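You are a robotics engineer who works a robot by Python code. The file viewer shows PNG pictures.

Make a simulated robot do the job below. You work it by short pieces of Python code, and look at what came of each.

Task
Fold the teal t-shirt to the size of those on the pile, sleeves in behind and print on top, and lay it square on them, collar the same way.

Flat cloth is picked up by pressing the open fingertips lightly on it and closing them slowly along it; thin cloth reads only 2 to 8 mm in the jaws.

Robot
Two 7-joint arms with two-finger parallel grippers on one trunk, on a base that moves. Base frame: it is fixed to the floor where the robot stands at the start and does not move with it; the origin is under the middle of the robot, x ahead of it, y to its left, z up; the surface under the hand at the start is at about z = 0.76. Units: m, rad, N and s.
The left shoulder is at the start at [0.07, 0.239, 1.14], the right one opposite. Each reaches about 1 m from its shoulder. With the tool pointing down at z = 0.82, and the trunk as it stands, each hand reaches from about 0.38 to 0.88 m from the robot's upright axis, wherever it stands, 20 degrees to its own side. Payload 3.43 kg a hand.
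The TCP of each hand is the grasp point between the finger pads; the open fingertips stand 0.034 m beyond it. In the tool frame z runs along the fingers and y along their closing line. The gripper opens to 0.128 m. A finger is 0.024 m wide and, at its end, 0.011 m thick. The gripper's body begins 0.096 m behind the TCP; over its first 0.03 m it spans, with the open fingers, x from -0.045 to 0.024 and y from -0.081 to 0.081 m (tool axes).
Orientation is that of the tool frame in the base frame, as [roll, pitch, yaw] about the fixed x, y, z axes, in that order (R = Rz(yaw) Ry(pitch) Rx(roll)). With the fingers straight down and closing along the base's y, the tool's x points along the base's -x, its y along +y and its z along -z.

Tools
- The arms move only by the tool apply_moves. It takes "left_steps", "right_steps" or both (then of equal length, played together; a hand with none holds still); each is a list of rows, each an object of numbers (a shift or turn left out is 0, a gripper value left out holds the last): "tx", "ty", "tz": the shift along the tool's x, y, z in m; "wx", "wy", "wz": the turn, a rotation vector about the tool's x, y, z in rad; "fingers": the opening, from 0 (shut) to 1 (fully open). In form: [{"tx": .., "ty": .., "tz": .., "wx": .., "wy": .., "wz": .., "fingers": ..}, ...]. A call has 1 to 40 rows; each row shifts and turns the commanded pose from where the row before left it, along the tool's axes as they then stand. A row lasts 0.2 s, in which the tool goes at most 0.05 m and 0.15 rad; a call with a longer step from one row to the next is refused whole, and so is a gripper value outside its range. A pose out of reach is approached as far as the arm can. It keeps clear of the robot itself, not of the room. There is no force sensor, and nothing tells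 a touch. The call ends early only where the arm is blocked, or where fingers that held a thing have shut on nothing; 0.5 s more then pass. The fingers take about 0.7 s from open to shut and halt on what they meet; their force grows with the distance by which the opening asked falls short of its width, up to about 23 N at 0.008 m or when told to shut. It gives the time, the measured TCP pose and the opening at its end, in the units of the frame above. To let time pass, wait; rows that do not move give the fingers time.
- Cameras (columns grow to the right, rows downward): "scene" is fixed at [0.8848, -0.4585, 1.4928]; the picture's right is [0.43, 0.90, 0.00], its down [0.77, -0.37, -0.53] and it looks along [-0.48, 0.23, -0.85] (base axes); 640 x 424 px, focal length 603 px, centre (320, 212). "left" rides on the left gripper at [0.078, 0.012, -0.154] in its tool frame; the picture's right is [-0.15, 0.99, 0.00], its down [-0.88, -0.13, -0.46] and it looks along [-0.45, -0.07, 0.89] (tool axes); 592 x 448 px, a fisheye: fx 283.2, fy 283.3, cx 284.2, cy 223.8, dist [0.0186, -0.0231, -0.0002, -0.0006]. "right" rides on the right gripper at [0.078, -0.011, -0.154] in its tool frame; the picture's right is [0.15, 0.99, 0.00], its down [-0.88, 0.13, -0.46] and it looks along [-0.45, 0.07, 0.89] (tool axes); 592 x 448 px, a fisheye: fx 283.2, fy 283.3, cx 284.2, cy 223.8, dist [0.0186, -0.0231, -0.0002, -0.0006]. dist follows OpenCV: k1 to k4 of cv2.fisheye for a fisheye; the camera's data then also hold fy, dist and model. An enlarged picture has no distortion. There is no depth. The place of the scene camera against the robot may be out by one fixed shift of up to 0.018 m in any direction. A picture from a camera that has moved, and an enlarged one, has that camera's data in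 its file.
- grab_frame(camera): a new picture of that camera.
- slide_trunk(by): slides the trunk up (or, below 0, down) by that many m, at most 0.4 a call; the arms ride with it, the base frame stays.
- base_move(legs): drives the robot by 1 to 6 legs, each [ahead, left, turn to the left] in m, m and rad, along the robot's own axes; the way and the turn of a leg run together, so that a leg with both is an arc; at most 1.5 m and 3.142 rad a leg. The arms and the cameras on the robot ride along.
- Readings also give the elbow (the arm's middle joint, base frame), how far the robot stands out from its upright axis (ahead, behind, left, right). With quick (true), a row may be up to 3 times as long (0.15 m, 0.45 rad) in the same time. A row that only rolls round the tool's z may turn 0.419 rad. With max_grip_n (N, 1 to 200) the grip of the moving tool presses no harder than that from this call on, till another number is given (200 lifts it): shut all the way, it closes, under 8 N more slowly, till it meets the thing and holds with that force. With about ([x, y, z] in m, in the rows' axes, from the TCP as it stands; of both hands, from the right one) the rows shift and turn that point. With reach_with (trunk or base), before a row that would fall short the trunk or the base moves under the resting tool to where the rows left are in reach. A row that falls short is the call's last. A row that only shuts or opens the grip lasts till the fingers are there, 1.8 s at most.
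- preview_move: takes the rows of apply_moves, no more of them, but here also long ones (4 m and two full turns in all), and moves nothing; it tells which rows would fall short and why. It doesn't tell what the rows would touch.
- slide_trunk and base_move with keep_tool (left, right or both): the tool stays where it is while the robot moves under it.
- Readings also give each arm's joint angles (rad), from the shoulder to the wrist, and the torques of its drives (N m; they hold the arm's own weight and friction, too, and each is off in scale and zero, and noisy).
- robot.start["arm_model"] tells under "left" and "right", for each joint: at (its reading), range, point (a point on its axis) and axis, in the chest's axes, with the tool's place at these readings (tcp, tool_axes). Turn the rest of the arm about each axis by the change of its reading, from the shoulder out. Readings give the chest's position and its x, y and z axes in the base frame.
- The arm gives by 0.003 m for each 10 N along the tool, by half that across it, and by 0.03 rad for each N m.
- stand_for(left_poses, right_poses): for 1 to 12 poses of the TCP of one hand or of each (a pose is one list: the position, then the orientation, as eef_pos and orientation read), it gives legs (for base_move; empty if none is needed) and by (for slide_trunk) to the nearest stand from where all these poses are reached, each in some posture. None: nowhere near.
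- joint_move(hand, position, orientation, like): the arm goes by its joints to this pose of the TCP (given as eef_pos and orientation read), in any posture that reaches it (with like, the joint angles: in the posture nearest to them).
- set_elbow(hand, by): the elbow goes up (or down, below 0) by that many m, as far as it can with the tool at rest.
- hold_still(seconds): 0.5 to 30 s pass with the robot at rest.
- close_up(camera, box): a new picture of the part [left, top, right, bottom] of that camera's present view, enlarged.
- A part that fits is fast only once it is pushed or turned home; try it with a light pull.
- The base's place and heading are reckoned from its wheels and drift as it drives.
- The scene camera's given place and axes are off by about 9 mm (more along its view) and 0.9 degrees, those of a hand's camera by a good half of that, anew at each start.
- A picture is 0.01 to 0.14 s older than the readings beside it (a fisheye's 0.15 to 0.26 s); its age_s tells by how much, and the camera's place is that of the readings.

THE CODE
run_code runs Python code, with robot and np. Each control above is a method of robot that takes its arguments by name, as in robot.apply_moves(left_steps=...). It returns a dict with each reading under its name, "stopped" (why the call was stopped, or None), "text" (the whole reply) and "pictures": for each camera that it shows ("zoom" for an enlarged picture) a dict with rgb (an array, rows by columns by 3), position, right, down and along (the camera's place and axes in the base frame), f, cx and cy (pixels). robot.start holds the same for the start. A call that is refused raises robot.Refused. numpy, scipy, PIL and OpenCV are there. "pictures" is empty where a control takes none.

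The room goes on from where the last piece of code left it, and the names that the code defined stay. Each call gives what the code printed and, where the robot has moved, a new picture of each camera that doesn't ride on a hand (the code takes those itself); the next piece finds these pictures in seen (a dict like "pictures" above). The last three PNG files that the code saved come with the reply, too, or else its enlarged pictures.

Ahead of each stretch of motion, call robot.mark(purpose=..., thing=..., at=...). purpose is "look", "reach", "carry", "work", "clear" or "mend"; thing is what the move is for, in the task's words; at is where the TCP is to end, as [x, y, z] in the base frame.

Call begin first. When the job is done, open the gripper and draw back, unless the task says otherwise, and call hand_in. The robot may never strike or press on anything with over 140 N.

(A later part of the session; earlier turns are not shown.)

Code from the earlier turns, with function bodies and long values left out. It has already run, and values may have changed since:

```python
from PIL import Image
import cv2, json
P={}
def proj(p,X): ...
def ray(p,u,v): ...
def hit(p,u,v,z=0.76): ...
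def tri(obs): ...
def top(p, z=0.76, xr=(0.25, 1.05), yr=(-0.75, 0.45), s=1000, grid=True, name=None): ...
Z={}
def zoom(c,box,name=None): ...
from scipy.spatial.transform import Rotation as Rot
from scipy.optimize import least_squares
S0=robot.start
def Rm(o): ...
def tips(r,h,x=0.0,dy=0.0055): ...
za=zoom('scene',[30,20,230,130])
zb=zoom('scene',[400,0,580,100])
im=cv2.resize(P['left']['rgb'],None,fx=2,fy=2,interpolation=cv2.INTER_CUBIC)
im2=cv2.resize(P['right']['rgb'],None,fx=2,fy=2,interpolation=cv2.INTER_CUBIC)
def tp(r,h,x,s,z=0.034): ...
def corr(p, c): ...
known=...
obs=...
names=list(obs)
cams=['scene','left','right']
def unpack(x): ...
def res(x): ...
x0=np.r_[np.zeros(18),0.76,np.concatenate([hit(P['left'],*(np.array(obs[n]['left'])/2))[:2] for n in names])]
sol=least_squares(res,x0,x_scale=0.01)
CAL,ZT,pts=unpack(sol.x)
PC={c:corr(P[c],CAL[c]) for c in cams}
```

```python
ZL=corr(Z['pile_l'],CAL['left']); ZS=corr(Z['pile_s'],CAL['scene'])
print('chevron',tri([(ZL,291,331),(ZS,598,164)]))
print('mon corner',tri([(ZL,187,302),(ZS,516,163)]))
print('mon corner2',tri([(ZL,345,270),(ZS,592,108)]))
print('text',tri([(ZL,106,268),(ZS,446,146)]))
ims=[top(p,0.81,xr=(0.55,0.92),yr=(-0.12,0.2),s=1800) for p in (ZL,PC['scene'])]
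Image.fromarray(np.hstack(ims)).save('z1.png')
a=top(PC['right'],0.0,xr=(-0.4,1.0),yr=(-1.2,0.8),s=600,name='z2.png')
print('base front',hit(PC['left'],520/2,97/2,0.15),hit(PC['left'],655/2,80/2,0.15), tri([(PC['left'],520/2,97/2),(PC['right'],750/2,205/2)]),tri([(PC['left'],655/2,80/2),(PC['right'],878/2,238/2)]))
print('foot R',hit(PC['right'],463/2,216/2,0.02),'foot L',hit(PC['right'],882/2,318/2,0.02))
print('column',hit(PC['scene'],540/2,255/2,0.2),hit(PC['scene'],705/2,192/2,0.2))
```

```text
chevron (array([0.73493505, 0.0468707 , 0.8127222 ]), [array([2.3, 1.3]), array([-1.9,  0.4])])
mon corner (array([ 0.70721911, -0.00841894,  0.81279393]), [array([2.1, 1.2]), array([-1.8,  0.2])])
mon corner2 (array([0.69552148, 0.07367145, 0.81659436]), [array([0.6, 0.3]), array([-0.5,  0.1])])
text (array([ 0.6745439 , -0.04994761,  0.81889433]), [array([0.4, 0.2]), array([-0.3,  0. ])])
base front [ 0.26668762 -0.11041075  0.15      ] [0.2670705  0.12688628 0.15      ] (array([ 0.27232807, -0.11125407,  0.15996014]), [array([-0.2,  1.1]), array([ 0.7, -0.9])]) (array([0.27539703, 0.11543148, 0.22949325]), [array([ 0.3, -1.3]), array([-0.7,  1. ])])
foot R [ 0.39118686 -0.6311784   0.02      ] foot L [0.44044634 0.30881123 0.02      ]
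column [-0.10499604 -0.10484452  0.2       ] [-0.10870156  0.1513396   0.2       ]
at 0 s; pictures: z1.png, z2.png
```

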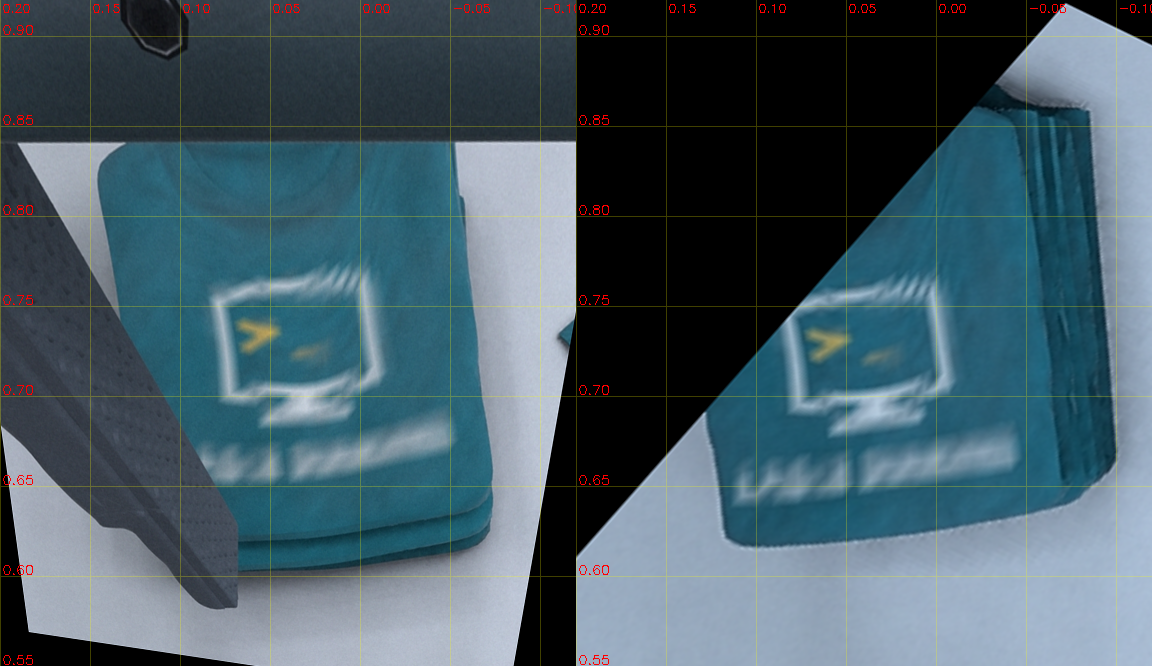

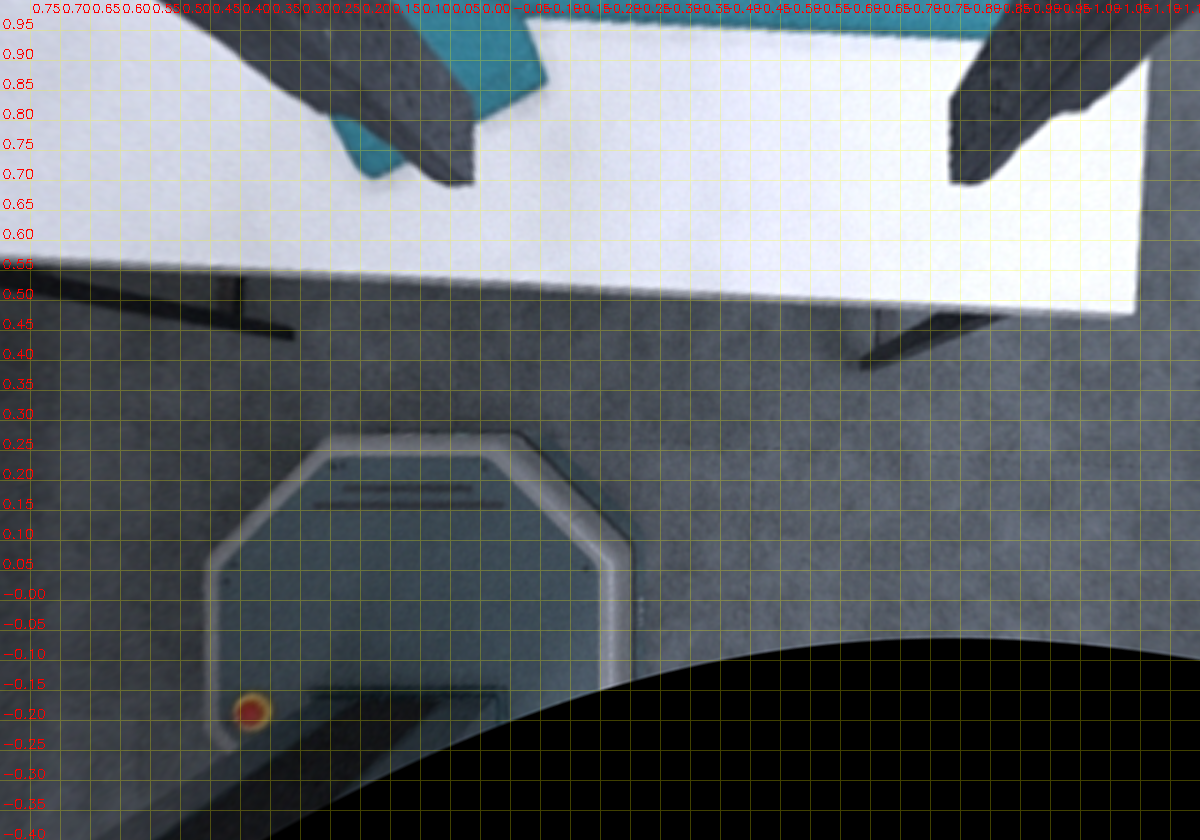

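```python
from scipy.spatial.transform import Slerp
O=np.array([0.6894,-0.616]); ang=np.radians(-3.1)
EU=np.array([np.cos(ang),np.sin(ang),0]); EV=np.array([-np.sin(ang),np.cos(ang),0]); EZ=np.array([0,0,1.])
OFF=np.zeros(3)  # room -> odometry frame
def W(u,v,h=0.0): return np.r_[O,ZT]+u*EU+v*EV+h*EZ
def UV(X): d=np.asarray(X)-np.r_[O,ZT]; return np.round([d@EU,d@EV,d[2]],4)
for n,xy in zip(names,pts): print(n,UV([*xy,ZT]))
def Rdown(xdir):
    x=np.array(xdir,float); x/=np.linalg.norm(x); z=-EZ; return np.stack([x,np.cross(z,x),z],1)
def rot(ax,a): return Rot.from_rotvec(np.asarray(ax)*a).as_matrix()
def tcp_of(F,R): return np.asarray(F)-0.034*R[:,2]
def pose6(F,R): return [*map(float,tcp_of(F,R)),*map(float,Rot.from_matrix(R).as_euler('xyz'))]
# own kinematics
AM=S0['arm_model']
def fk(h,q,base=(0,0,0),dz=0):
    m=AM[h]; p=np.array(m['tcp'],float); R=np.array(m['tool_axes'],float).T; el=np.array(m['point'][3],float)
    for i in range(6,-1,-1):
        a=np.array(m['axis'][i],float); a/=np.linalg.norm(a); c=np.array(m['point'][i]); Q=rot(a,q[i]-m['at'][i])
        p=c+Q@(p-c); R=Q@R
        if i<3: el=c+Q@(el-c)
    B=rot(EZ,base[2]); t=np.array([base[0],base[1],1.1395+dz])
    return B@p+t,B@R,B@el+t
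def ik(h,p,R,q0,base,dz=0):
    lo,hi=np.array(AM[h]['range']).T
    def f(q):
        a,b,e=fk(h,q,base,dz); return np.r_[(a-p)*10,Rot.from_matrix(b@R.T).as_rotvec()*2,(q-q0)*0.01]
    s=least_squares(f,np.clip(q0,lo+.03,hi-.03),bounds=(lo+.02,hi-.02)); return s.x,np.linalg.norm(s.fun[:6])
RL=Rdown(-EV); RR=Rdown(EV)
near_L=[pose6(W(-0.241,0.37),RL),pose6(W(0.016,0.37,0.025),rot(EV,0.7)@RL)]
near_R=[pose6(W(-0.16,0.025),RR),pose6(W(-0.06,0.025,0.025),rot(EV,0.7)@RR)]
far_L=[pose6(W(0.241,0.37),RL),pose6(W(-0.016,0.37,0.025),rot(EV,-0.7)@RL)]
far_R=[pose6(W(0.16,0.025),RR),pose6(W(0.06,0.025,0.025),rot(EV,-0.7)@RR)]
for a,b in ((near_L,near_R),(far_L,far_R),(near_L+far_L,near_R+far_R)):
    print(robot.stand_for(left_poses=a,right_poses=b)['text'])
print('rack',hit(PC['right'],100,31,0.0),'bin',hit(PC['right'],14,108,0.0))
for base in ((0.08,-0.33,0),(0.13,-0.33,0),(0.17,-0.32,0)):
  print(base)
  for h,L in (('left',near_L+far_L),('right',near_R+far_R)):
    q=np.array(AM[h]['at']); q[6]=-1.0
    for p6 in L:
        q,e=ik(h,np.array(p6[:3]),Rm(p6[3:]),q,base); print(h,np.round(q,2),round(e,3),np.round(fk(h,q,base)[2],2))
```

```text
tR [-0.3311 -0.0675  0.    ]
tL [-0.3318  0.948   0.    ]
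slv_top [-0.2788  0.3802  0.    ]
slv_low [-0.2176  0.2792  0.    ]
pit [-0.1819  0.2939  0.    ]
hemN [-0.1789  0.0011  0.    ]
colN [-0.0565  0.5012  0.    ]
colF [0.0582 0.5013 0.    ]
shN [-0.1524  0.4561  0.    ]
legs: [[0.3, -0.15, 0.0], [0.0, 0.0, -0.262]]
by: 0.1
legs: [[0.3, -0.15, 0.0], [0.0, 0.0, -0.262]]
by: 0.0
legs: [[0.375, -0.3, 0.0]]
by: 0.2
rack [ 0.04343627 -1.30129324  0.        ] bin [ 0.37139734 -1.97141837  0.        ]
(0.08, -0.33, 0)
left [ 1.17  0.53 -1.49  2.33 -1.91  1.71  0.14] 0.0 [0.5  0.1  0.99]
left [ 1.41 -0.14 -1.93  0.18 -1.09  1.99 -1.29] 0.123 [ 0.56 -0.18  1.06]
left [ 1.46 -0.14 -2.02  0.17 -1.17  1.24 -1.32] 0.403 [ 0.56 -0.18  1.08]
left [ 1.27  0.53 -1.67  2.15 -2.62  1.54  0.05] 0.0 [0.51 0.1  1.02]
right [ 1.6   0.91 -1.97  2.24 -1.79  1.27 -0.16] 0.0 [ 0.43 -0.89  1.14]
right [ 1.43  0.55 -1.74  1.17 -1.15  1.85 -0.88] 0.0 [ 0.52 -0.76  1.08]
right [ 1.48  0.45 -1.76  0.93 -1.5   1.35 -1.03] 0.0 [ 0.54 -0.72  1.1 ]
right [ 1.22  0.89 -1.56  2.06 -2.58  1.26 -0.18] 0.0 [ 0.42 -0.88  1.04]
(0.13, -0.33, 0)
left [ 1.11  0.5  -1.5   2.46 -1.94  1.78  0.28] 0.0 [0.55 0.09 0.97]
left [ 1.35  0.09 -1.55  0.74 -1.31  1.99 -0.92] 0.0 [ 0.62 -0.08  1.05]
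left [ 1.43 -0.14 -1.69  0.17 -1.5   1.39 -1.3 ] 0.085 [ 0.61 -0.18  1.08]
left [ 1.04  0.53 -1.46  2.29 -2.73  1.74 -0.06] 0.0 [0.53 0.1  0.95]
right [ 1.56  0.96 -1.97  2.39 -1.87  1.3  -0.05] 0.0 [ 0.47 -0.9   1.13]
right [ 1.42  0.65 -1.73  1.41 -1.14  1.79 -0.75] 0.0 [ 0.55 -0.8   1.08]
right [ 1.48  0.58 -1.74  1.23 -1.57  1.35 -0.86] 0.0 [ 0.57 -0.77  1.1 ]
right [ 1.21  0.95 -1.59  2.21 -2.63  1.33 -0.09] 0.0 [ 0.46 -0.9   1.04]
(0.17, -0.32, 0)
left [ 1.    0.42 -1.43  2.49 -1.93  1.92  0.36] 0.115 [0.58 0.06 0.92]
left [ 1.29  0.18 -1.44  1.01 -1.34  1.99 -0.71] 0.0 [ 0.65 -0.03  1.03]
left [ 1.41  0.05 -1.55  0.67 -1.69  1.46 -1.  ] 0.0 [ 0.66 -0.09  1.07]
left [ 1.02  0.49 -1.5   2.37 -2.77  1.86  0.01] 0.0 [0.57 0.09 0.94]
right [ 1.54  1.01 -1.98  2.49 -1.93  1.33  0.01] 0.011 [ 0.49 -0.9   1.12]
right [ 1.42  0.74 -1.75  1.58 -1.14  1.74 -0.68] 0.0 [ 0.57 -0.82  1.09]
right [ 1.48  0.68 -1.74  1.42 -1.6   1.34 -0.76] 0.0 [ 0.59 -0.8   1.11]
right [ 1.2   1.01 -1.63  2.32 -2.68  1.36 -0.04] 0.0 [ 0.47 -0.9   1.05]
at 0 s; pictures: scene
```

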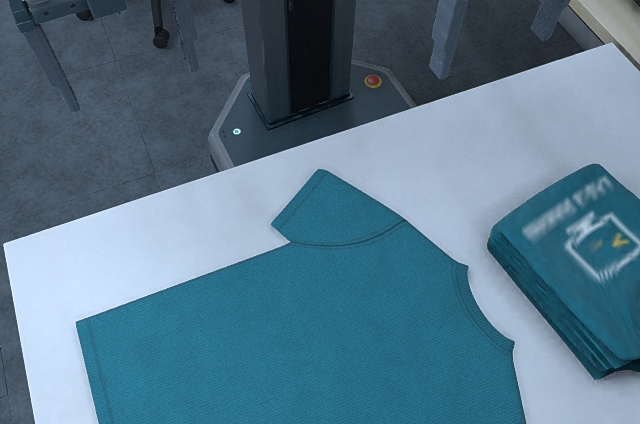

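```python
RH=Rdown(EU)
near_L=[pose6(W(-0.241,0.37),RL),pose6(W(0.016,0.37,0.025),rot(EV,0.6)@RL)]
hem_L=[pose6(W(0.075,0.03),RH),pose6(W(0.075,0.25,0.2),RH),pose6(W(0.075,0.46,0.03),rot(EU,-0.6)@RH)]
hem_R=[pose6(W(-0.075,0.03),RH),pose6(W(-0.075,0.25,0.2),RH),pose6(W(-0.075,0.46,0.03),rot(EU,-0.6)@RH)]
def legclear(b):
    B=rot(EZ,b[2])[:2,:2]; o=np.array([[.28,.11],[.11,.28],[-.11,.28],[-.28,.11],[-.28,-.11],[-.11,-.28],[.11,-.28],[.28,-.11]])@B.T+b[:2]
    return min(-cv2.pointPolygonTest((o*1000).astype(np.float32),(x*1000,y*1000),True)/1000 for x,y in ((0.39,-0.63),(0.44,0.31),(0.55,-0.64)))
def test(base,dz,LL,LR,verbose=False):
    worst=0; mg=9
    for h,L in (('left',LL),('right',LR)):
        q=np.array([1.3,0.5,-1.5,1.8,-1.7,1.5,-0.3]); lo,hi=np.array(AM[h]['range']).T
        for p6 in L:
            q,e=ik(h,np.array(p6[:3]),Rm(p6[3:]),q,base,dz); worst=max(worst,e); mg=min(mg,q[3]-0.3,hi[3]-q[3])
            if verbose: print(h,np.round(q,2),round(e,3),np.round(fk(h,q,base,dz)[2],2))
    return round(worst,3),round(mg,2)
import itertools,time
t=time.time()
for bx,by,hd,dz in itertools.product((0.16,0.22),(-0.18,-0.26),(0,-0.25),(0,0.1)):
    b=np.array([bx,by,hd]); print(b,dz,round(legclear(b),3),test(b,dz,near_L+far_L+hem_L,near_R+far_R+hem_R))
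print(time.time()-t)
```

```text
[ 0.16 -0.18  0.  ] 0 0.208 (np.float64(1.008), np.float64(-0.13))
[ 0.16 -0.18  0.  ] 0.1 0.208 (np.float64(1.093), np.float64(-0.13))
[ 0.16 -0.18 -0.25] 0 0.229 (np.float64(0.323), np.float64(0.11))
[ 0.16 -0.18 -0.25] 0.1 0.229 (np.float64(0.437), np.float64(0.18))
[ 0.16 -0.26  0.  ] 0 0.148 (np.float64(0.509), np.float64(-0.12))
[ 0.16 -0.26  0.  ] 0.1 0.148 (np.float64(0.595), np.float64(-0.13))
[ 0.16 -0.26 -0.25] 0 0.16 (np.float64(0.573), np.float64(0.02))
[ 0.16 -0.26 -0.25] 0.1 0.16 (np.float64(0.568), np.float64(0.08))
[ 0.22 -0.18  0.  ] 0 0.18 (np.float64(0.893), np.float64(0.02))
[ 0.22 -0.18  0.  ] 0.1 0.18 (np.float64(0.957), np.float64(-0.02))
[ 0.22 -0.18 -0.25] 0 0.198 (np.float64(0.185), np.float64(0.02))
[ 0.22 -0.18 -0.25] 0.1 0.198 (np.float64(0.285), np.float64(0.16))
[ 0.22 -0.26  0.  ] 0 0.108 (np.float64(0.379), np.float64(0.02))
[ 0.22 -0.26  0.  ] 0.1 0.108 (np.float64(0.445), np.float64(0.07))
[ 0.22 -0.26 -0.25] 0 0.129 (np.float64(0.53), np.float64(0.02))
[ 0.22 -0.26 -0.25] 0.1 0.129 (np.float64(0.492), np.float64(0.02))
9.754905700683594
at 0 s; pictures: none, as the robot has not moved
```

```python
print(test(np.array([0.12,-0.31,-0.05]),0,near_L,near_R,True),legclear(np.array([0.12,-0.31,-0.05])))
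robot.mark(purpose='reach',thing='teal t-shirt, near sleeve and hem corner',at=[0.47,-0.23,0.80])
r=robot.base_move(legs=[[0.127,-0.309,-0.05]])
print(r['text'])
LAST=r
def cam(c):
    p=corr(robot.grab_frame(camera=c)['pictures'][c],CAL[c])
    if c!='scene': p=toroom(p)
    return p
REG=np.zeros(3) # room = Rz(REG[2]) @ odo + REG[:2]
def toroom(p):
    q=dict(p); B=rot(EZ,REG[2]); q['position']=B@p['position']+np.r_[REG[:2],0]
    for k in ('right','down','along'): q[k]=B@p[k]
    return q
L1=cam('left'); R1=cam('right')
top(L1,ZT+.002,xr=(0.3,1.15),yr=(-0.8,0.3),name='z1.png'); top(R1,ZT+.002,xr=(0.3,1.15),yr=(-0.8,0.3),name='z2.png')
```

```text
left [ 1.2   0.5  -1.58  2.44 -1.92  1.7   0.35] 0.0 [0.57 0.09 1.  ]
left [ 1.29  0.18 -1.34  0.92 -1.49  1.99 -0.78] 0.0 [ 0.61 -0.05  1.03]
right [ 1.25  0.97 -1.55  2.32 -1.87  1.52 -0.21] 0.0 [ 0.41 -0.9   1.06]
right [ 1.26  0.59 -1.44  1.31 -1.32  1.99 -0.77] 0.0 [ 0.52 -0.78  1.03]
(np.float64(0.0), np.float64(0.07)) 0.14266700926173848
time: 2.9
left_eef_pos: [0.6365, -0.3804, 1.0351]
left_orientation: [3.138, -0.002, 3.093]
left_grip_width: 0.1281
left_joint angles: [1.695, 0.166, -1.361, 1.735, -1.41, 1.777, -1.543]
left_joint torques: [36.89, -1.86, 10.6, 1.69, -0.24, -0.14, -0.06]
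left_elbow: [0.626, -0.049, 1.2]
right_eef_pos: [0.4642, -0.7502, 1.0094]
right_orientation: [3.14, 0.002, 3.091]
right_grip_width: 0.1281
right_joint angles: [2.265, 1.484, -1.93, 2.354, -1.297, 1.761, -2.251]
right_joint torques: [8.0, -12.74, 8.18, -0.8, -0.42, -0.07, -0.06]
right_elbow: [0.217, -0.972, 1.175]
trunk travel left (down, up): [-0.62, 0.32]
robot x, y, heading: [0.1182, -0.3036, -0.048]
stands out: [0.59, 0.3, 0.34, 0.74]
chest position: [0.1232, -0.305, 1.1395]
chest axes: [[0.9988, -0.0484, -0.0032], [0.0485, 0.9988, 0.0016], [0.0031, -0.0018, 1.0]]
at 3 s; pictures: scene, z1.png, z2.png
```

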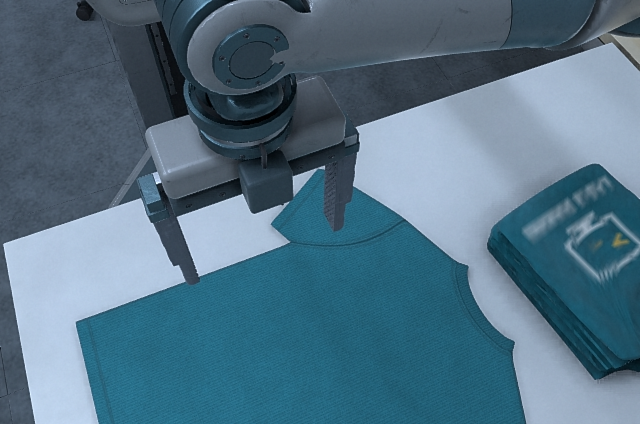

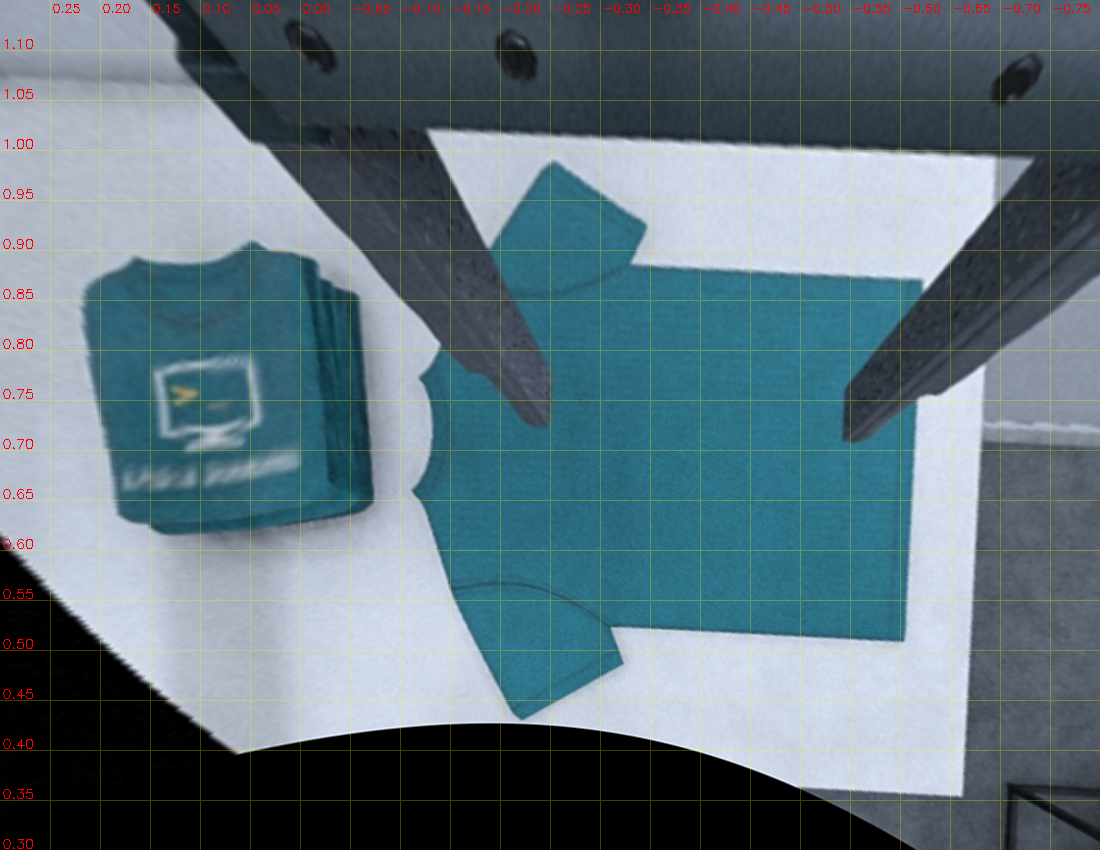

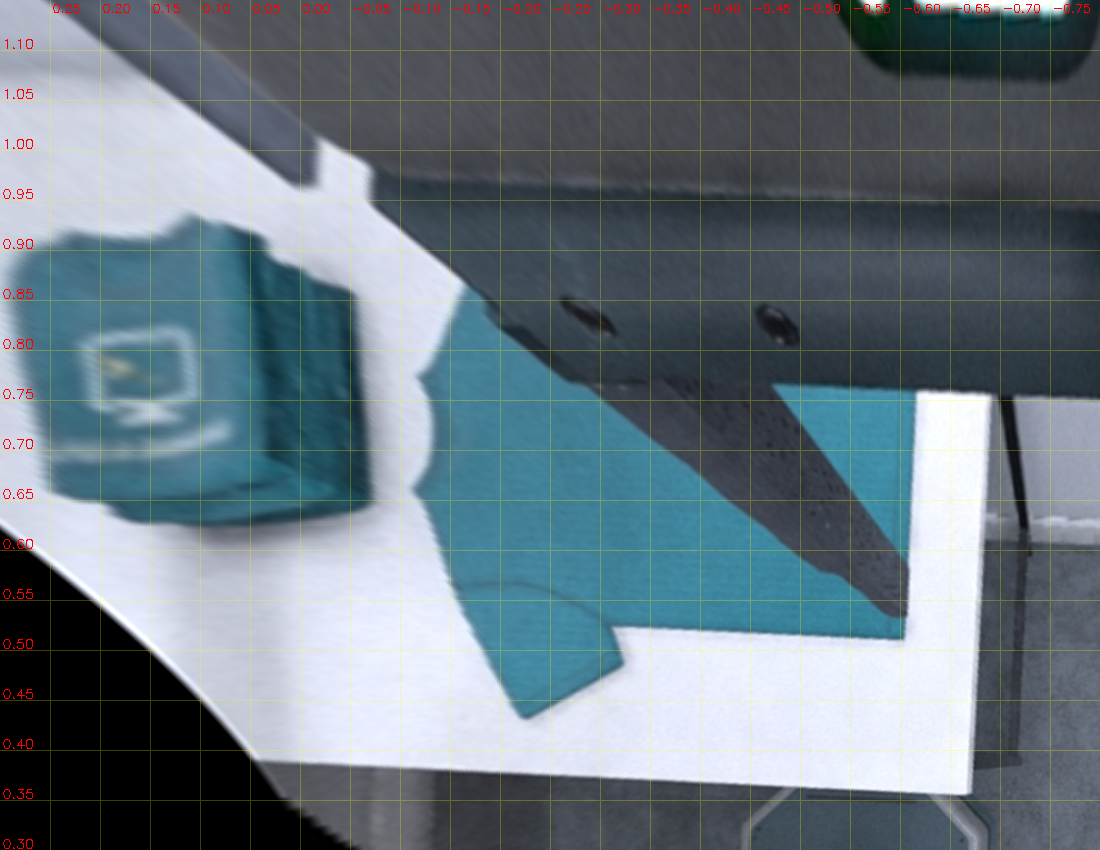

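```python
def zoomc(c,box):
    p=corr(robot.close_up(camera=c,box=box)['pictures']['zoom'],CAL[c])
    return toroom(p) if c!='scene' else p
uv=proj(L1,[[0.6,-0.1,0.76],[0.9,-0.1,0.76],[0.6,0.17,0.82],[0.9,0.17,0.82]]); print(uv)
ZP=zoomc('left',[int(uv[:,0].min()),int(uv[:,1].min()),int(uv[:,0].max()),int(uv[:,1].max())])
Image.fromarray(ZP['rgb']).save('z2.png')
ims=[top(p,0.813,xr=(0.57,0.92),yr=(-0.12,0.2),s=2000) for p in (ZP,ZL)]
Image.fromarray(np.hstack(ims)).save('z1.png')
```

```text
[[452.32734068 102.34429011]
 [448.1334937  255.66164858]
 [568.15673539 108.84901799]
 [551.08616911 243.84333902]]
at 3 s; pictures: z2.png, z1.png
```

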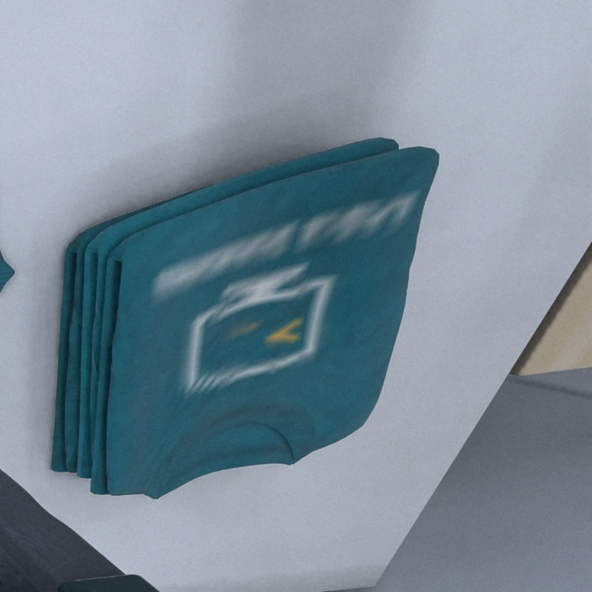

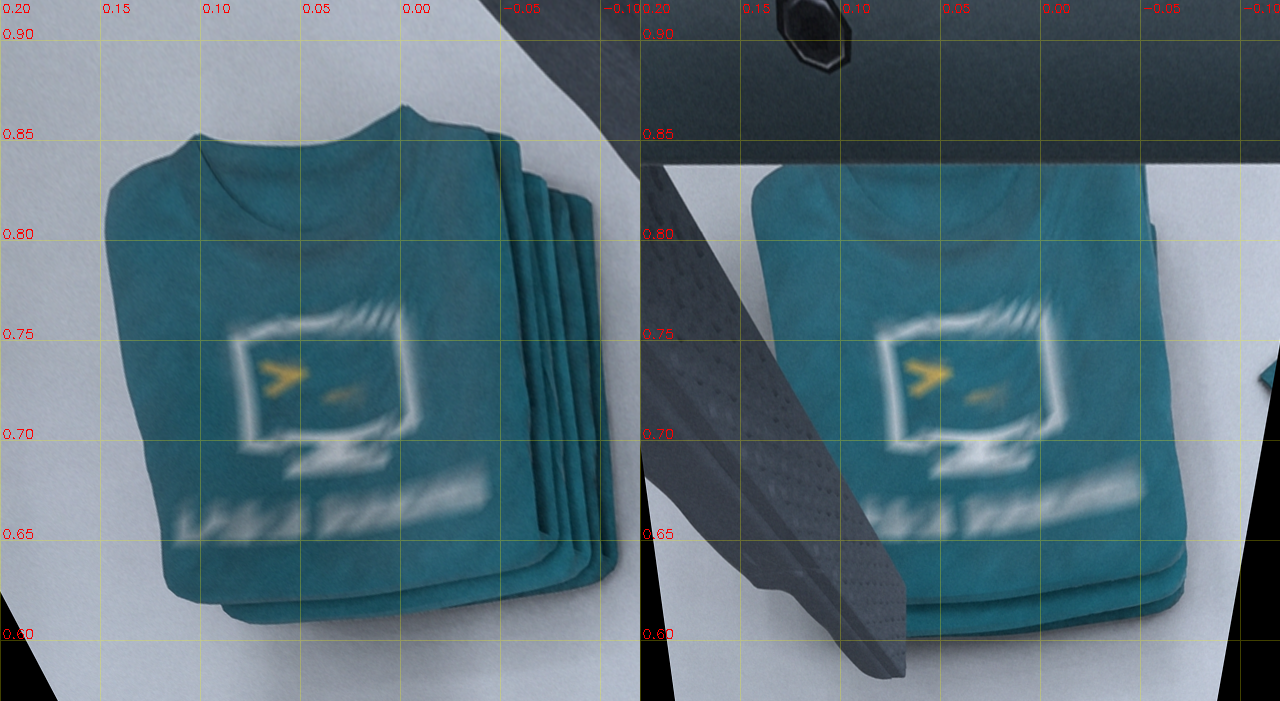

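```python
def toodo(p,R):
    B=rot(EZ,REG[2]); return B.T@(np.asarray(p)-np.r_[REG[:2],0]),B.T@R
def meas(r,h):
    B=rot(EZ,REG[2]); R=B@Rm(r[h+'_orientation']); p=B@np.array(r[h+'_eef_pos'])+np.r_[REG[:2],0]
    return p+0.034*R[:,2],R
CMD={}
def sync(r):
    for h in ('left','right'): CMD[h]=(*meas(r,h),r[h+'_grip_width'])
sync(LAST)
def rows_of(h,wps):
    F,R,g=CMD[h]; p=tcp_of(F,R); out=[]
    for F2,R2,g2 in wps:
        p2=tcp_of(F2,R2); t=R.T@(p2-p); w=Rot.from_matrix(R.T@R2).as_rotvec()
        d=dict(zip(('tx','ty','tz','wx','wy','wz'),map(float,np.r_[t,w])))
        if g2 is not None: d['fingers']=float(np.clip(g2/0.128,0,1))
        out.append(d); p,R=p2,R2
    return out
def line(a,b,n,ease=True,arch=0.0,g=True):
    sl=Slerp([0,1],Rot.from_matrix([a[1],b[1]])); out=[]
    for i in range(1,n+1):
        s=i/n
        if ease: s=0.5*s+0.5*(3*s*s-2*s**3)
        out.append((a[0]+(b[0]-a[0])*s+EZ*arch*np.sin(np.pi*s),sl(s).as_matrix(),a[2]+(b[2]-a[2])*s if g else None))
    return out
def go(L=None,R=None,preview=False,**kw):
    global LAST
    a={}
    if L: a['left_steps']=rows_of('left',L)
    if R: a['right_steps']=rows_of('right',R)
    if preview:
        r=robot.preview_move(**a); print(r['text']); return r
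    r=robot.apply_moves(**a,**kw); LAST=r
    for h,w in (('left',L),('right',R)):
        if w:
            gs=[x[2] for x in w if x[2] is not None]
            CMD[h]=(w[-1][0],w[-1][1],gs[-1] if gs else CMD[h][2])
    if r['stopped']: print('STOPPED',r['stopped'])
    show(r); return r
def show(r):
    for h in ('left','right'):
        F,R=meas(r,h); print(h,'uvh',UV(F),'err mm',np.round((F-CMD[h][0])*1000,1),'rot',np.round(Rot.from_matrix(R@CMD[h][1].T).as_rotvec(),3),'w',r[h+'_grip_width'],'q',np.round(r[h+'_joint angles'],2),'tau',r[h+'_joint torques'])
gL=(W(-0.2445,0.368,0.012),RL,0.036); gR=(W(-0.157,0.022,0.012),RR,0.030)
L=line(CMD['left'],gL,16,arch=0.03); R=line(CMD['right'],gR,16,arch=0.03)
pv=go(L,R,preview=True)
```

```text
every row is in reach
at 3 s; pictures: scene
```

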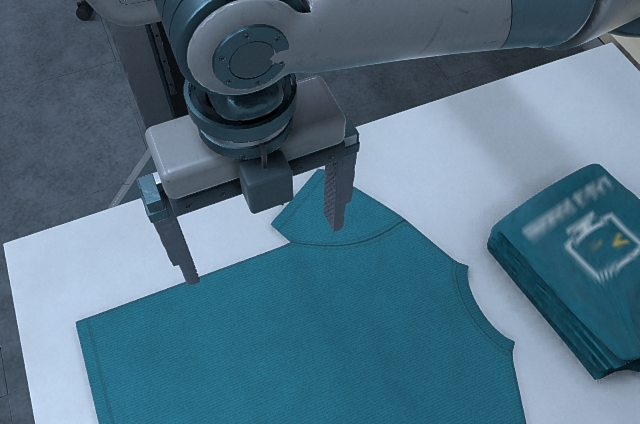

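```python
robot.mark(purpose='reach',thing='teal t-shirt, near sleeve and hem corner',at=list(map(float,tcp_of(gL[0],RL))))
r=go(L,R)
def handviews(name='z1.png',box=(150,90,430,330)):
    ims=[]
    for c in ('left','right'):
        p=cam(c); V[c]=p; ims.append(cv2.resize(p['rgb'][box[1]:box[3],box[0]:box[2]],None,fx=2.3,fy=2.3,interpolation=cv2.INTER_CUBIC))
    Image.fromarray(np.hstack(ims)).save(name)
V={}
handviews()
```

```text
left uvh [-0.2452  0.3686  0.012 ] err mm [-0.7  0.6 -0. ] rot [ 0.003 -0.002 -0.003] w 0.0361 q [ 1.36  0.46 -1.72  2.48 -1.88  1.57  0.45] tau [29.84, -1.27, 8.98, 4.58, -0.27, -0.03, 0.08]
right uvh [-0.1573  0.0224  0.0119] err mm [-0.2  0.4 -0.1] rot [0.002 0.003 0.005] w 0.0301 q [ 1.73  0.93 -2.11  2.34 -1.79  1.21 -0.14] tau [17.45, -0.93, 8.35, 2.58, -0.28, -0.09, -0.08]
at 7 s; pictures: scene, z1.png
```

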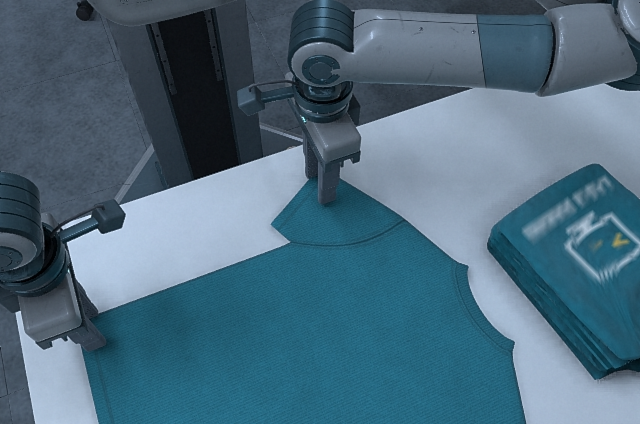

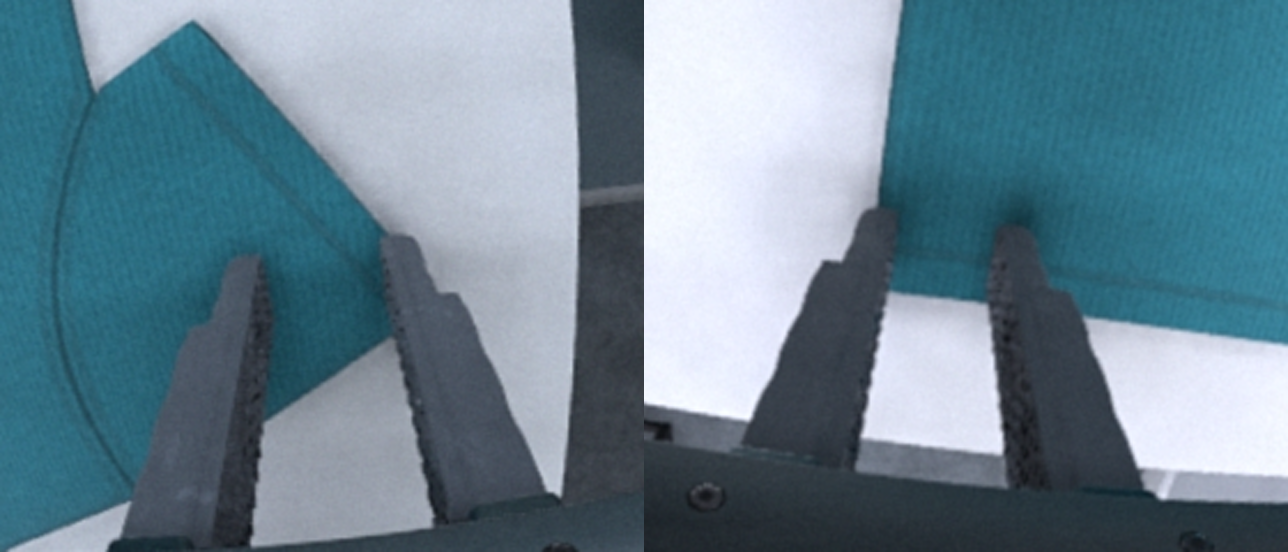

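```python
def sh(h,du=0,dv=0,dh=0,g=None):
    F,R,g0=CMD[h]; return (F+du*EU+dv*EV+dh*EZ,R,g0 if g is None else g)
r=go(line(CMD['left'],sh('left',du=0.001,dh=-0.012),3,g=False),line(CMD['right'],sh('right',du=0.001,dh=-0.012),3,g=False))
handviews()
```

```text
left uvh [-0.2443  0.3686  0.003 ] err mm [-0.8  0.6  3. ] rot [ 0.002 -0.002 -0.003] w 0.0361 q [ 1.34  0.46 -1.74  2.46 -1.91  1.57  0.44] tau [25.68, -1.47, 7.15, 3.42, -0.64, -0.22, -0.03]
right uvh [-0.1562  0.0219  0.0031] err mm [-0.2 -0.1  3.1] rot [-0.002  0.001  0.005] w 0.0299 q [ 1.71  0.92 -2.12  2.33 -1.82  1.2  -0.14] tau [14.45, -2.38, 6.59, 2.08, -0.34, -0.55, -0.1]
at 8 s; pictures: scene, z1.png
```

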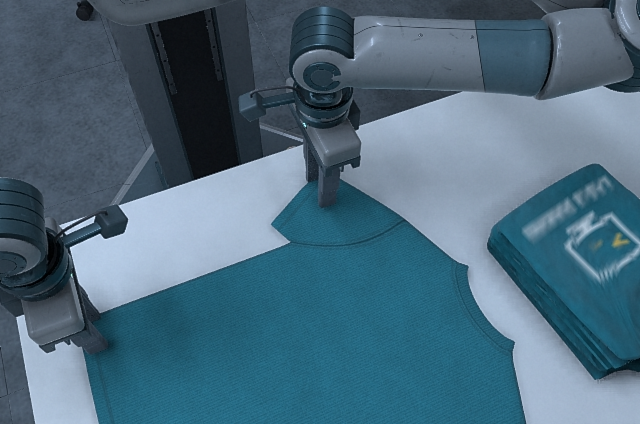

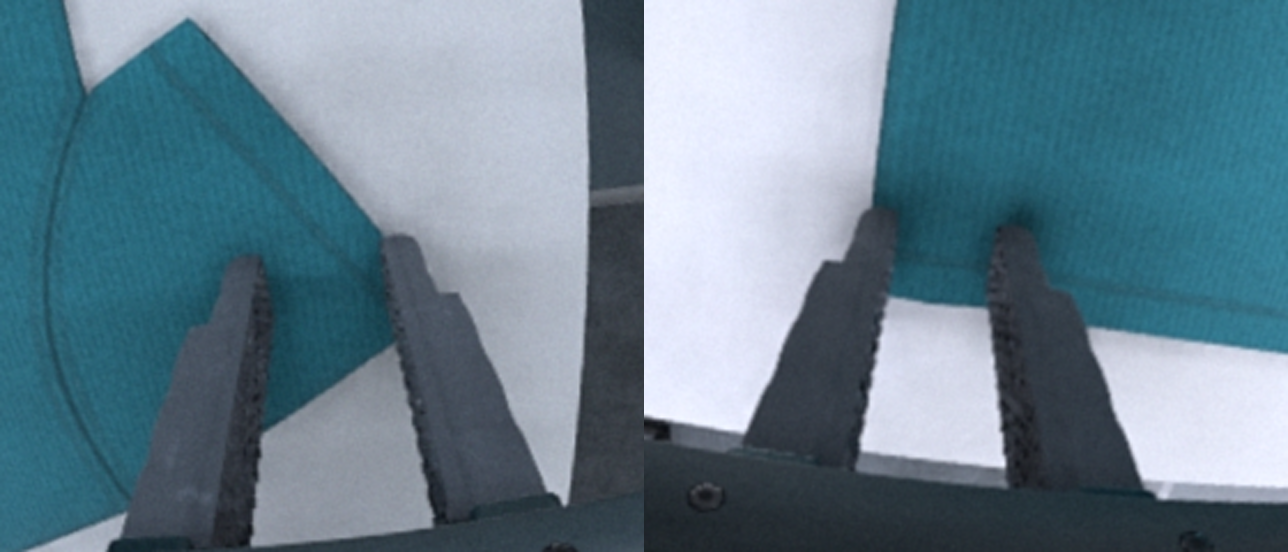

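```python
def pinch(h,dirv,n=6,dh=0.0012,wend=0.005,frac=1.0):
    F,R,g=CMD[h]; out=[]
    for i in range(1,n+3):
        s=min(i/n,1); sg=np.clip((i-1)/n,0,1)
        out.append((F+np.asarray(dirv)*(g-wend)/2*s*frac+EZ*dh*min(i,2)/2,R,g*(1-sg)))
    return out
robot.mark(purpose='work',thing='teal t-shirt, pinch near sleeve and hem corner',at=list(map(float,tcp_of(W(-0.228,0.368,0.002),RL))))
r=go(pinch('left',EU),pinch('right',EU))
handviews()
```

```text
left uvh [-0.2284  0.3691  0.0032] err mm [-0.4  1.1  2. ] rot [ 0.     0.004 -0.   ] w 0.0035 q [ 1.35  0.48 -1.72  2.42 -1.89  1.55  0.38] tau [27.92, -1.42, 8.05, 3.93, -0.33, 0.0, -0.01]
right uvh [-0.1445  0.0221  0.0033] err mm [-1.   0.2  2.1] rot [-0.002 -0.003  0.005] w 0.0055 q [ 1.71  0.92 -2.11  2.3  -1.81  1.2  -0.16] tau [16.47, -1.08, 7.13, 1.18, -0.67, -0.07, -0.05]
at 15 s; pictures: scene, z1.png
```

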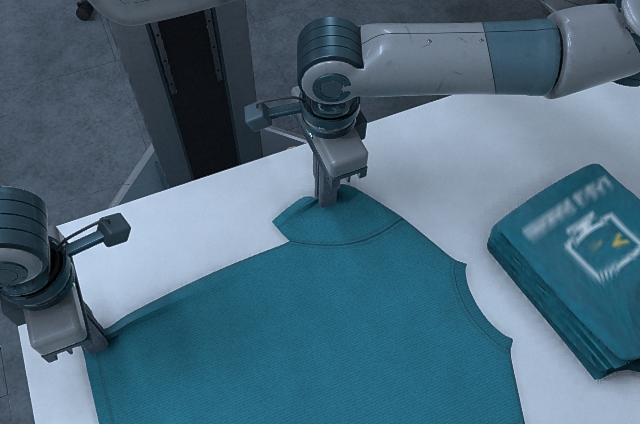

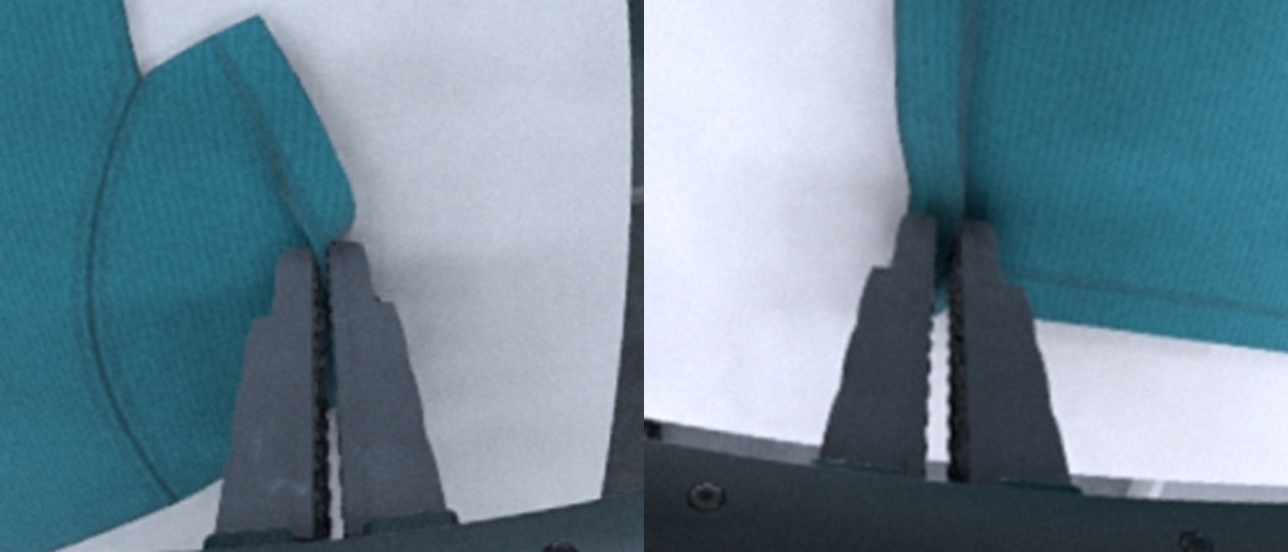

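```python
def arc(h,dvec,hmax,hend,axis,tilt,n):
    F,R,g=CMD[h]; out=[]; h0=UV(F)[2]
    for i in range(1,n+1):
        s=i/n; th=np.pi*s; a=(1-np.cos(th))/2
        out.append((F+np.asarray(dvec)*a+EZ*(hmax*np.sin(th)+(hend-h0)*a),rot(axis,tilt*s)@R,None))
    return out
AL=arc('left',EU*0.250,0.095,0.024,EV,0.55,16); AR=arc('right',EU*0.087,0.028,0.022,EV,0.6,16)
pv=go(AL,AR,preview=True)
robot.mark(purpose='work',thing='teal t-shirt, fold near side and sleeve in',at=list(map(float,tcp_of(*AL[-1][:2]))))
r=go(AL[:9],AR[:9])
handviews(box=(100,20,500,330))
```

```text
every row is in reach
left uvh [-0.079   0.3688  0.1088] err mm [-0.3  0.8  0.8] rot [-0.    -0.001 -0.   ] w 0.0032 q [ 1.52  0.46 -1.53  1.78 -1.32  1.67 -0.24] tau [36.95, -1.48, 11.69, 3.26, 0.19, -0.09, 0.01]
right uvh [-0.0924  0.0225  0.0417] err mm [-0.9  0.6  0.7] rot [-0.004 -0.003  0.   ] w 0.0053 q [ 1.74  0.78 -2.05  1.87 -1.26  1.38 -0.59] tau [23.25, -1.22, 9.84, 1.16, -0.04, 0.26, -0.01]
at 18 s; pictures: scene, z1.png
```

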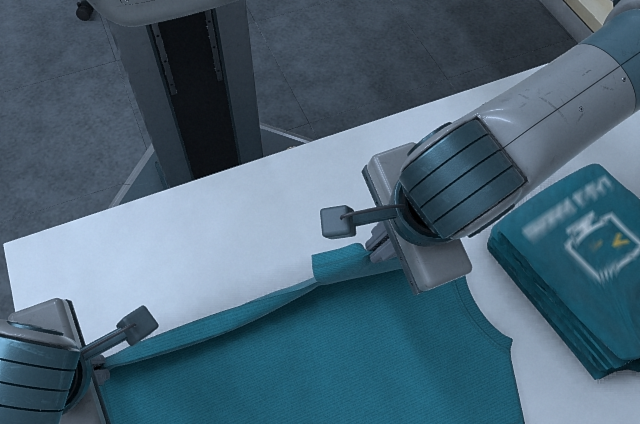

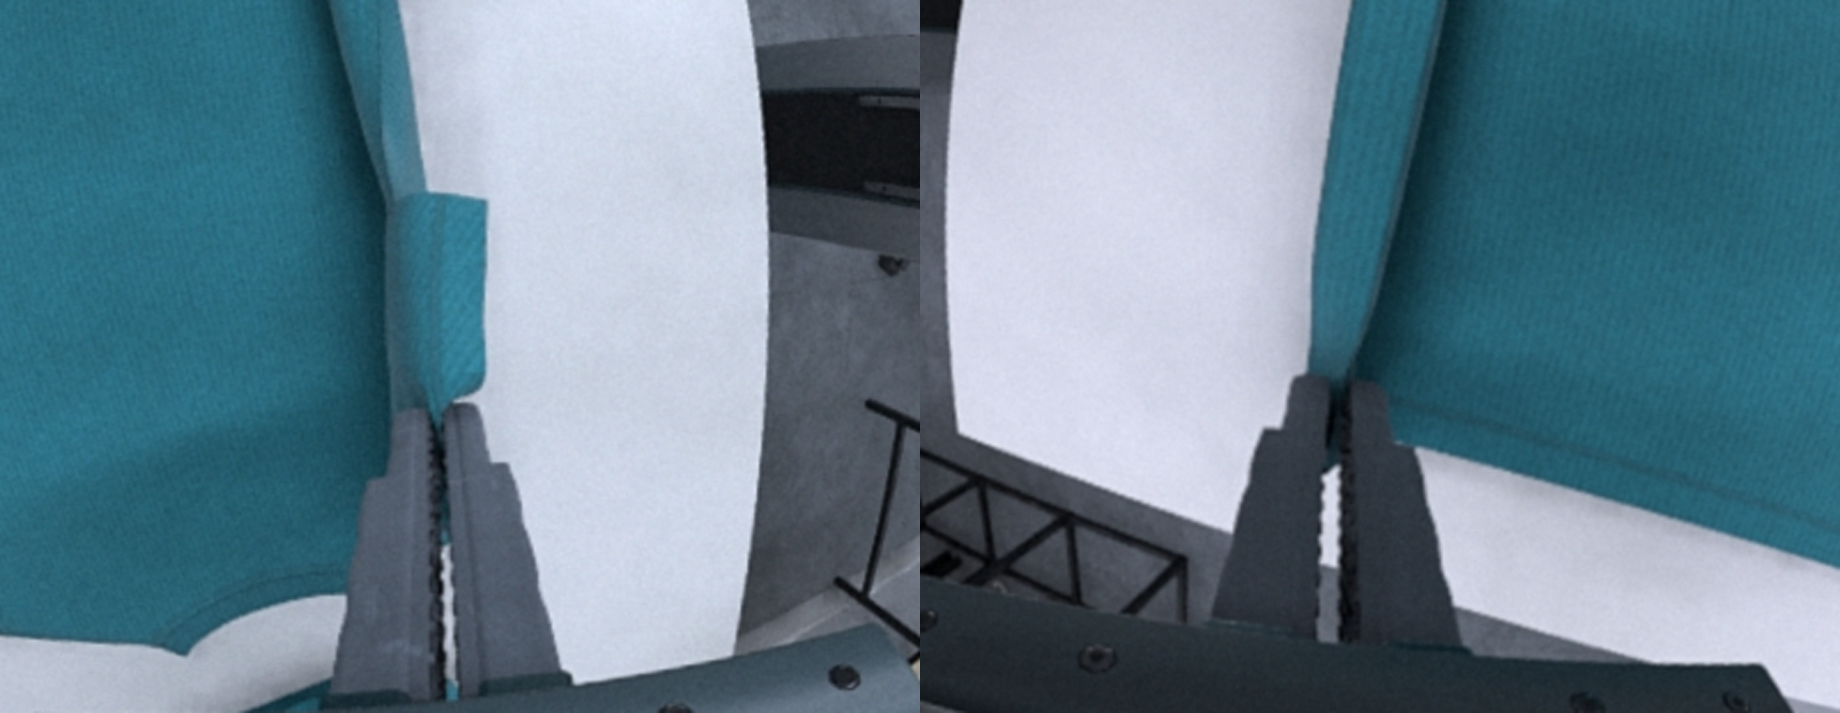

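```python
r=go(AL[9:],AR[9:])
handviews(box=(60,0,540,330))
def topuv(p,h=0.004,ur=(-0.3,0.3),vr=(-0.06,0.56),s=1500,name=None,lines=(-0.097,0.097)):
    us=np.arange(ur[1],ur[0],-1/s); vs=np.arange(vr[1],vr[0],-1/s)
    X=W(0,0,h)+us[:,None,None]*EU+vs[None,:,None]*EV
    uv=proj(p,X).astype(np.float32)
    im=cv2.remap(np.ascontiguousarray(p['rgb']),uv[...,0],uv[...,1],cv2.INTER_CUBIC); o=im.copy()
    for x in np.arange(np.ceil(ur[0]*20)/20,ur[1],0.05):
        r_=int(round((ur[1]-x)*s)); cv2.line(o,(0,r_),(im.shape[1],r_),(255,255,0),1)
        for q in (im,o): cv2.putText(q,f'{x:.2f}',(2,r_-2),0,0.45,(255,0,0),1)
    for y in np.arange(np.ceil(vr[0]*20)/20,vr[1],0.05):
        c=int(round((vr[1]-y)*s)); cv2.line(o,(c,0),(c,im.shape[0]),(255,255,0),1)
        for q in (im,o): cv2.putText(q,f'{y:.2f}',(c+2,12),0,0.45,(255,0,0),1)
    im=cv2.addWeighted(im,0.8,o,0.2,0)
    for x in lines:
        r_=int(round((ur[1]-x)*s))
        for c in range(0,im.shape[1],16): cv2.line(im,(c,r_),(c+4,r_),(255,0,0),1)
    if name: Image.fromarray(im).save(name)
    return im
S=cam('scene'); topuv(S,0.01,ur=(-0.2,0.2),s=2000,name='z2.png');
```

```text
left uvh [0.0212 0.3687 0.0248] err mm [-0.8  0.7  0.8] rot [-0.002  0.002  0.002] w 0.0032 q [ 1.4   0.22 -1.6   1.01 -1.28  1.81 -0.75] tau [43.32, -1.91, 9.83, 3.22, 0.18, 0.09, 0.03]
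right uvh [-0.0579  0.023   0.0232] err mm [-1.3  1.1  1.2] rot [ 0.002 -0.005 -0.002] w 0.0053 q [ 1.63  0.61 -2.04  1.46 -1.05  1.57 -0.85] tau [26.89, 0.39, 8.98, 0.8, 0.01, 0.3, -0.14]
at 20 s; pictures: scene, z2.png
```

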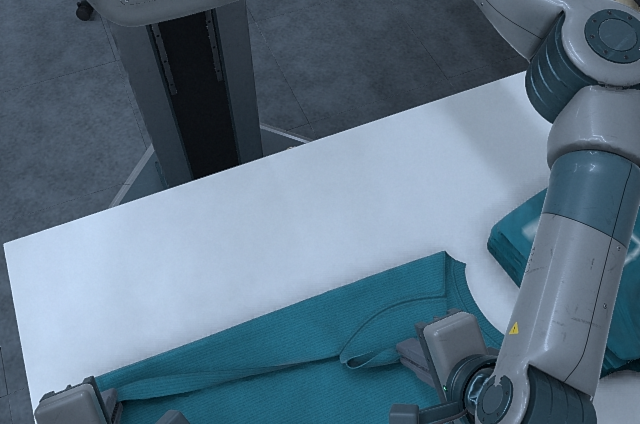

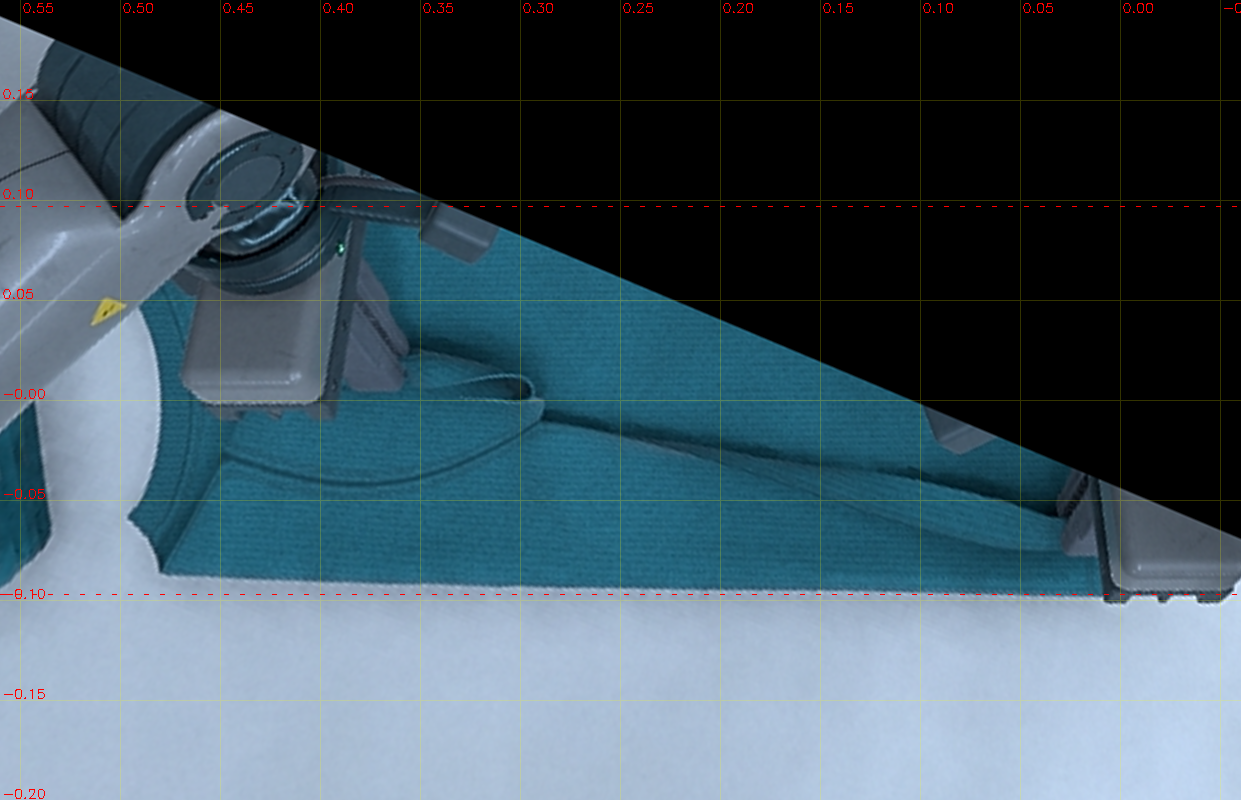

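```python
a=sh('left',du=-0.016,dh=0.002); b=sh('right',du=0.0,dh=-0.002)
a2=(W(0.018,0.368,0.020),rot(EV,0.25)@RL,0.03); b2=(W(-0.046,0.022,0.018),rot(EV,0.25)@RR,0.03)
r=go(line(CMD['left'],a,3,g=False)+line(a,a2,4),line(CMD['right'],b,3,g=False)+line(b,b2,4))
handviews(box=(100,20,500,330))
S=cam('scene'); topuv(S,0.008,ur=(-0.2,0.2),s=2000,name='z2.png');
```

```text
left uvh [0.018  0.369  0.0203] err mm [0.1 1.  0.3] rot [ 0.003  0.001 -0.   ] w 0.0297 q [ 1.44  0.36 -1.61  1.43 -1.47  1.59 -0.52] tau [40.63, -1.66, 11.31, 3.34, -0.02, -0.02, 0.01]
right uvh [-0.0462  0.0227  0.0186] err mm [-0.1  0.7  0.6] rot [0.002 0.002 0.001] w 0.0299 q [ 1.72  0.73 -2.07  1.77 -1.32  1.3  -0.64] tau [23.33, -0.84, 9.55, 0.7, -0.01, 0.06, -0.17]
at 23 s; pictures: scene, z1.png, z2.png
```

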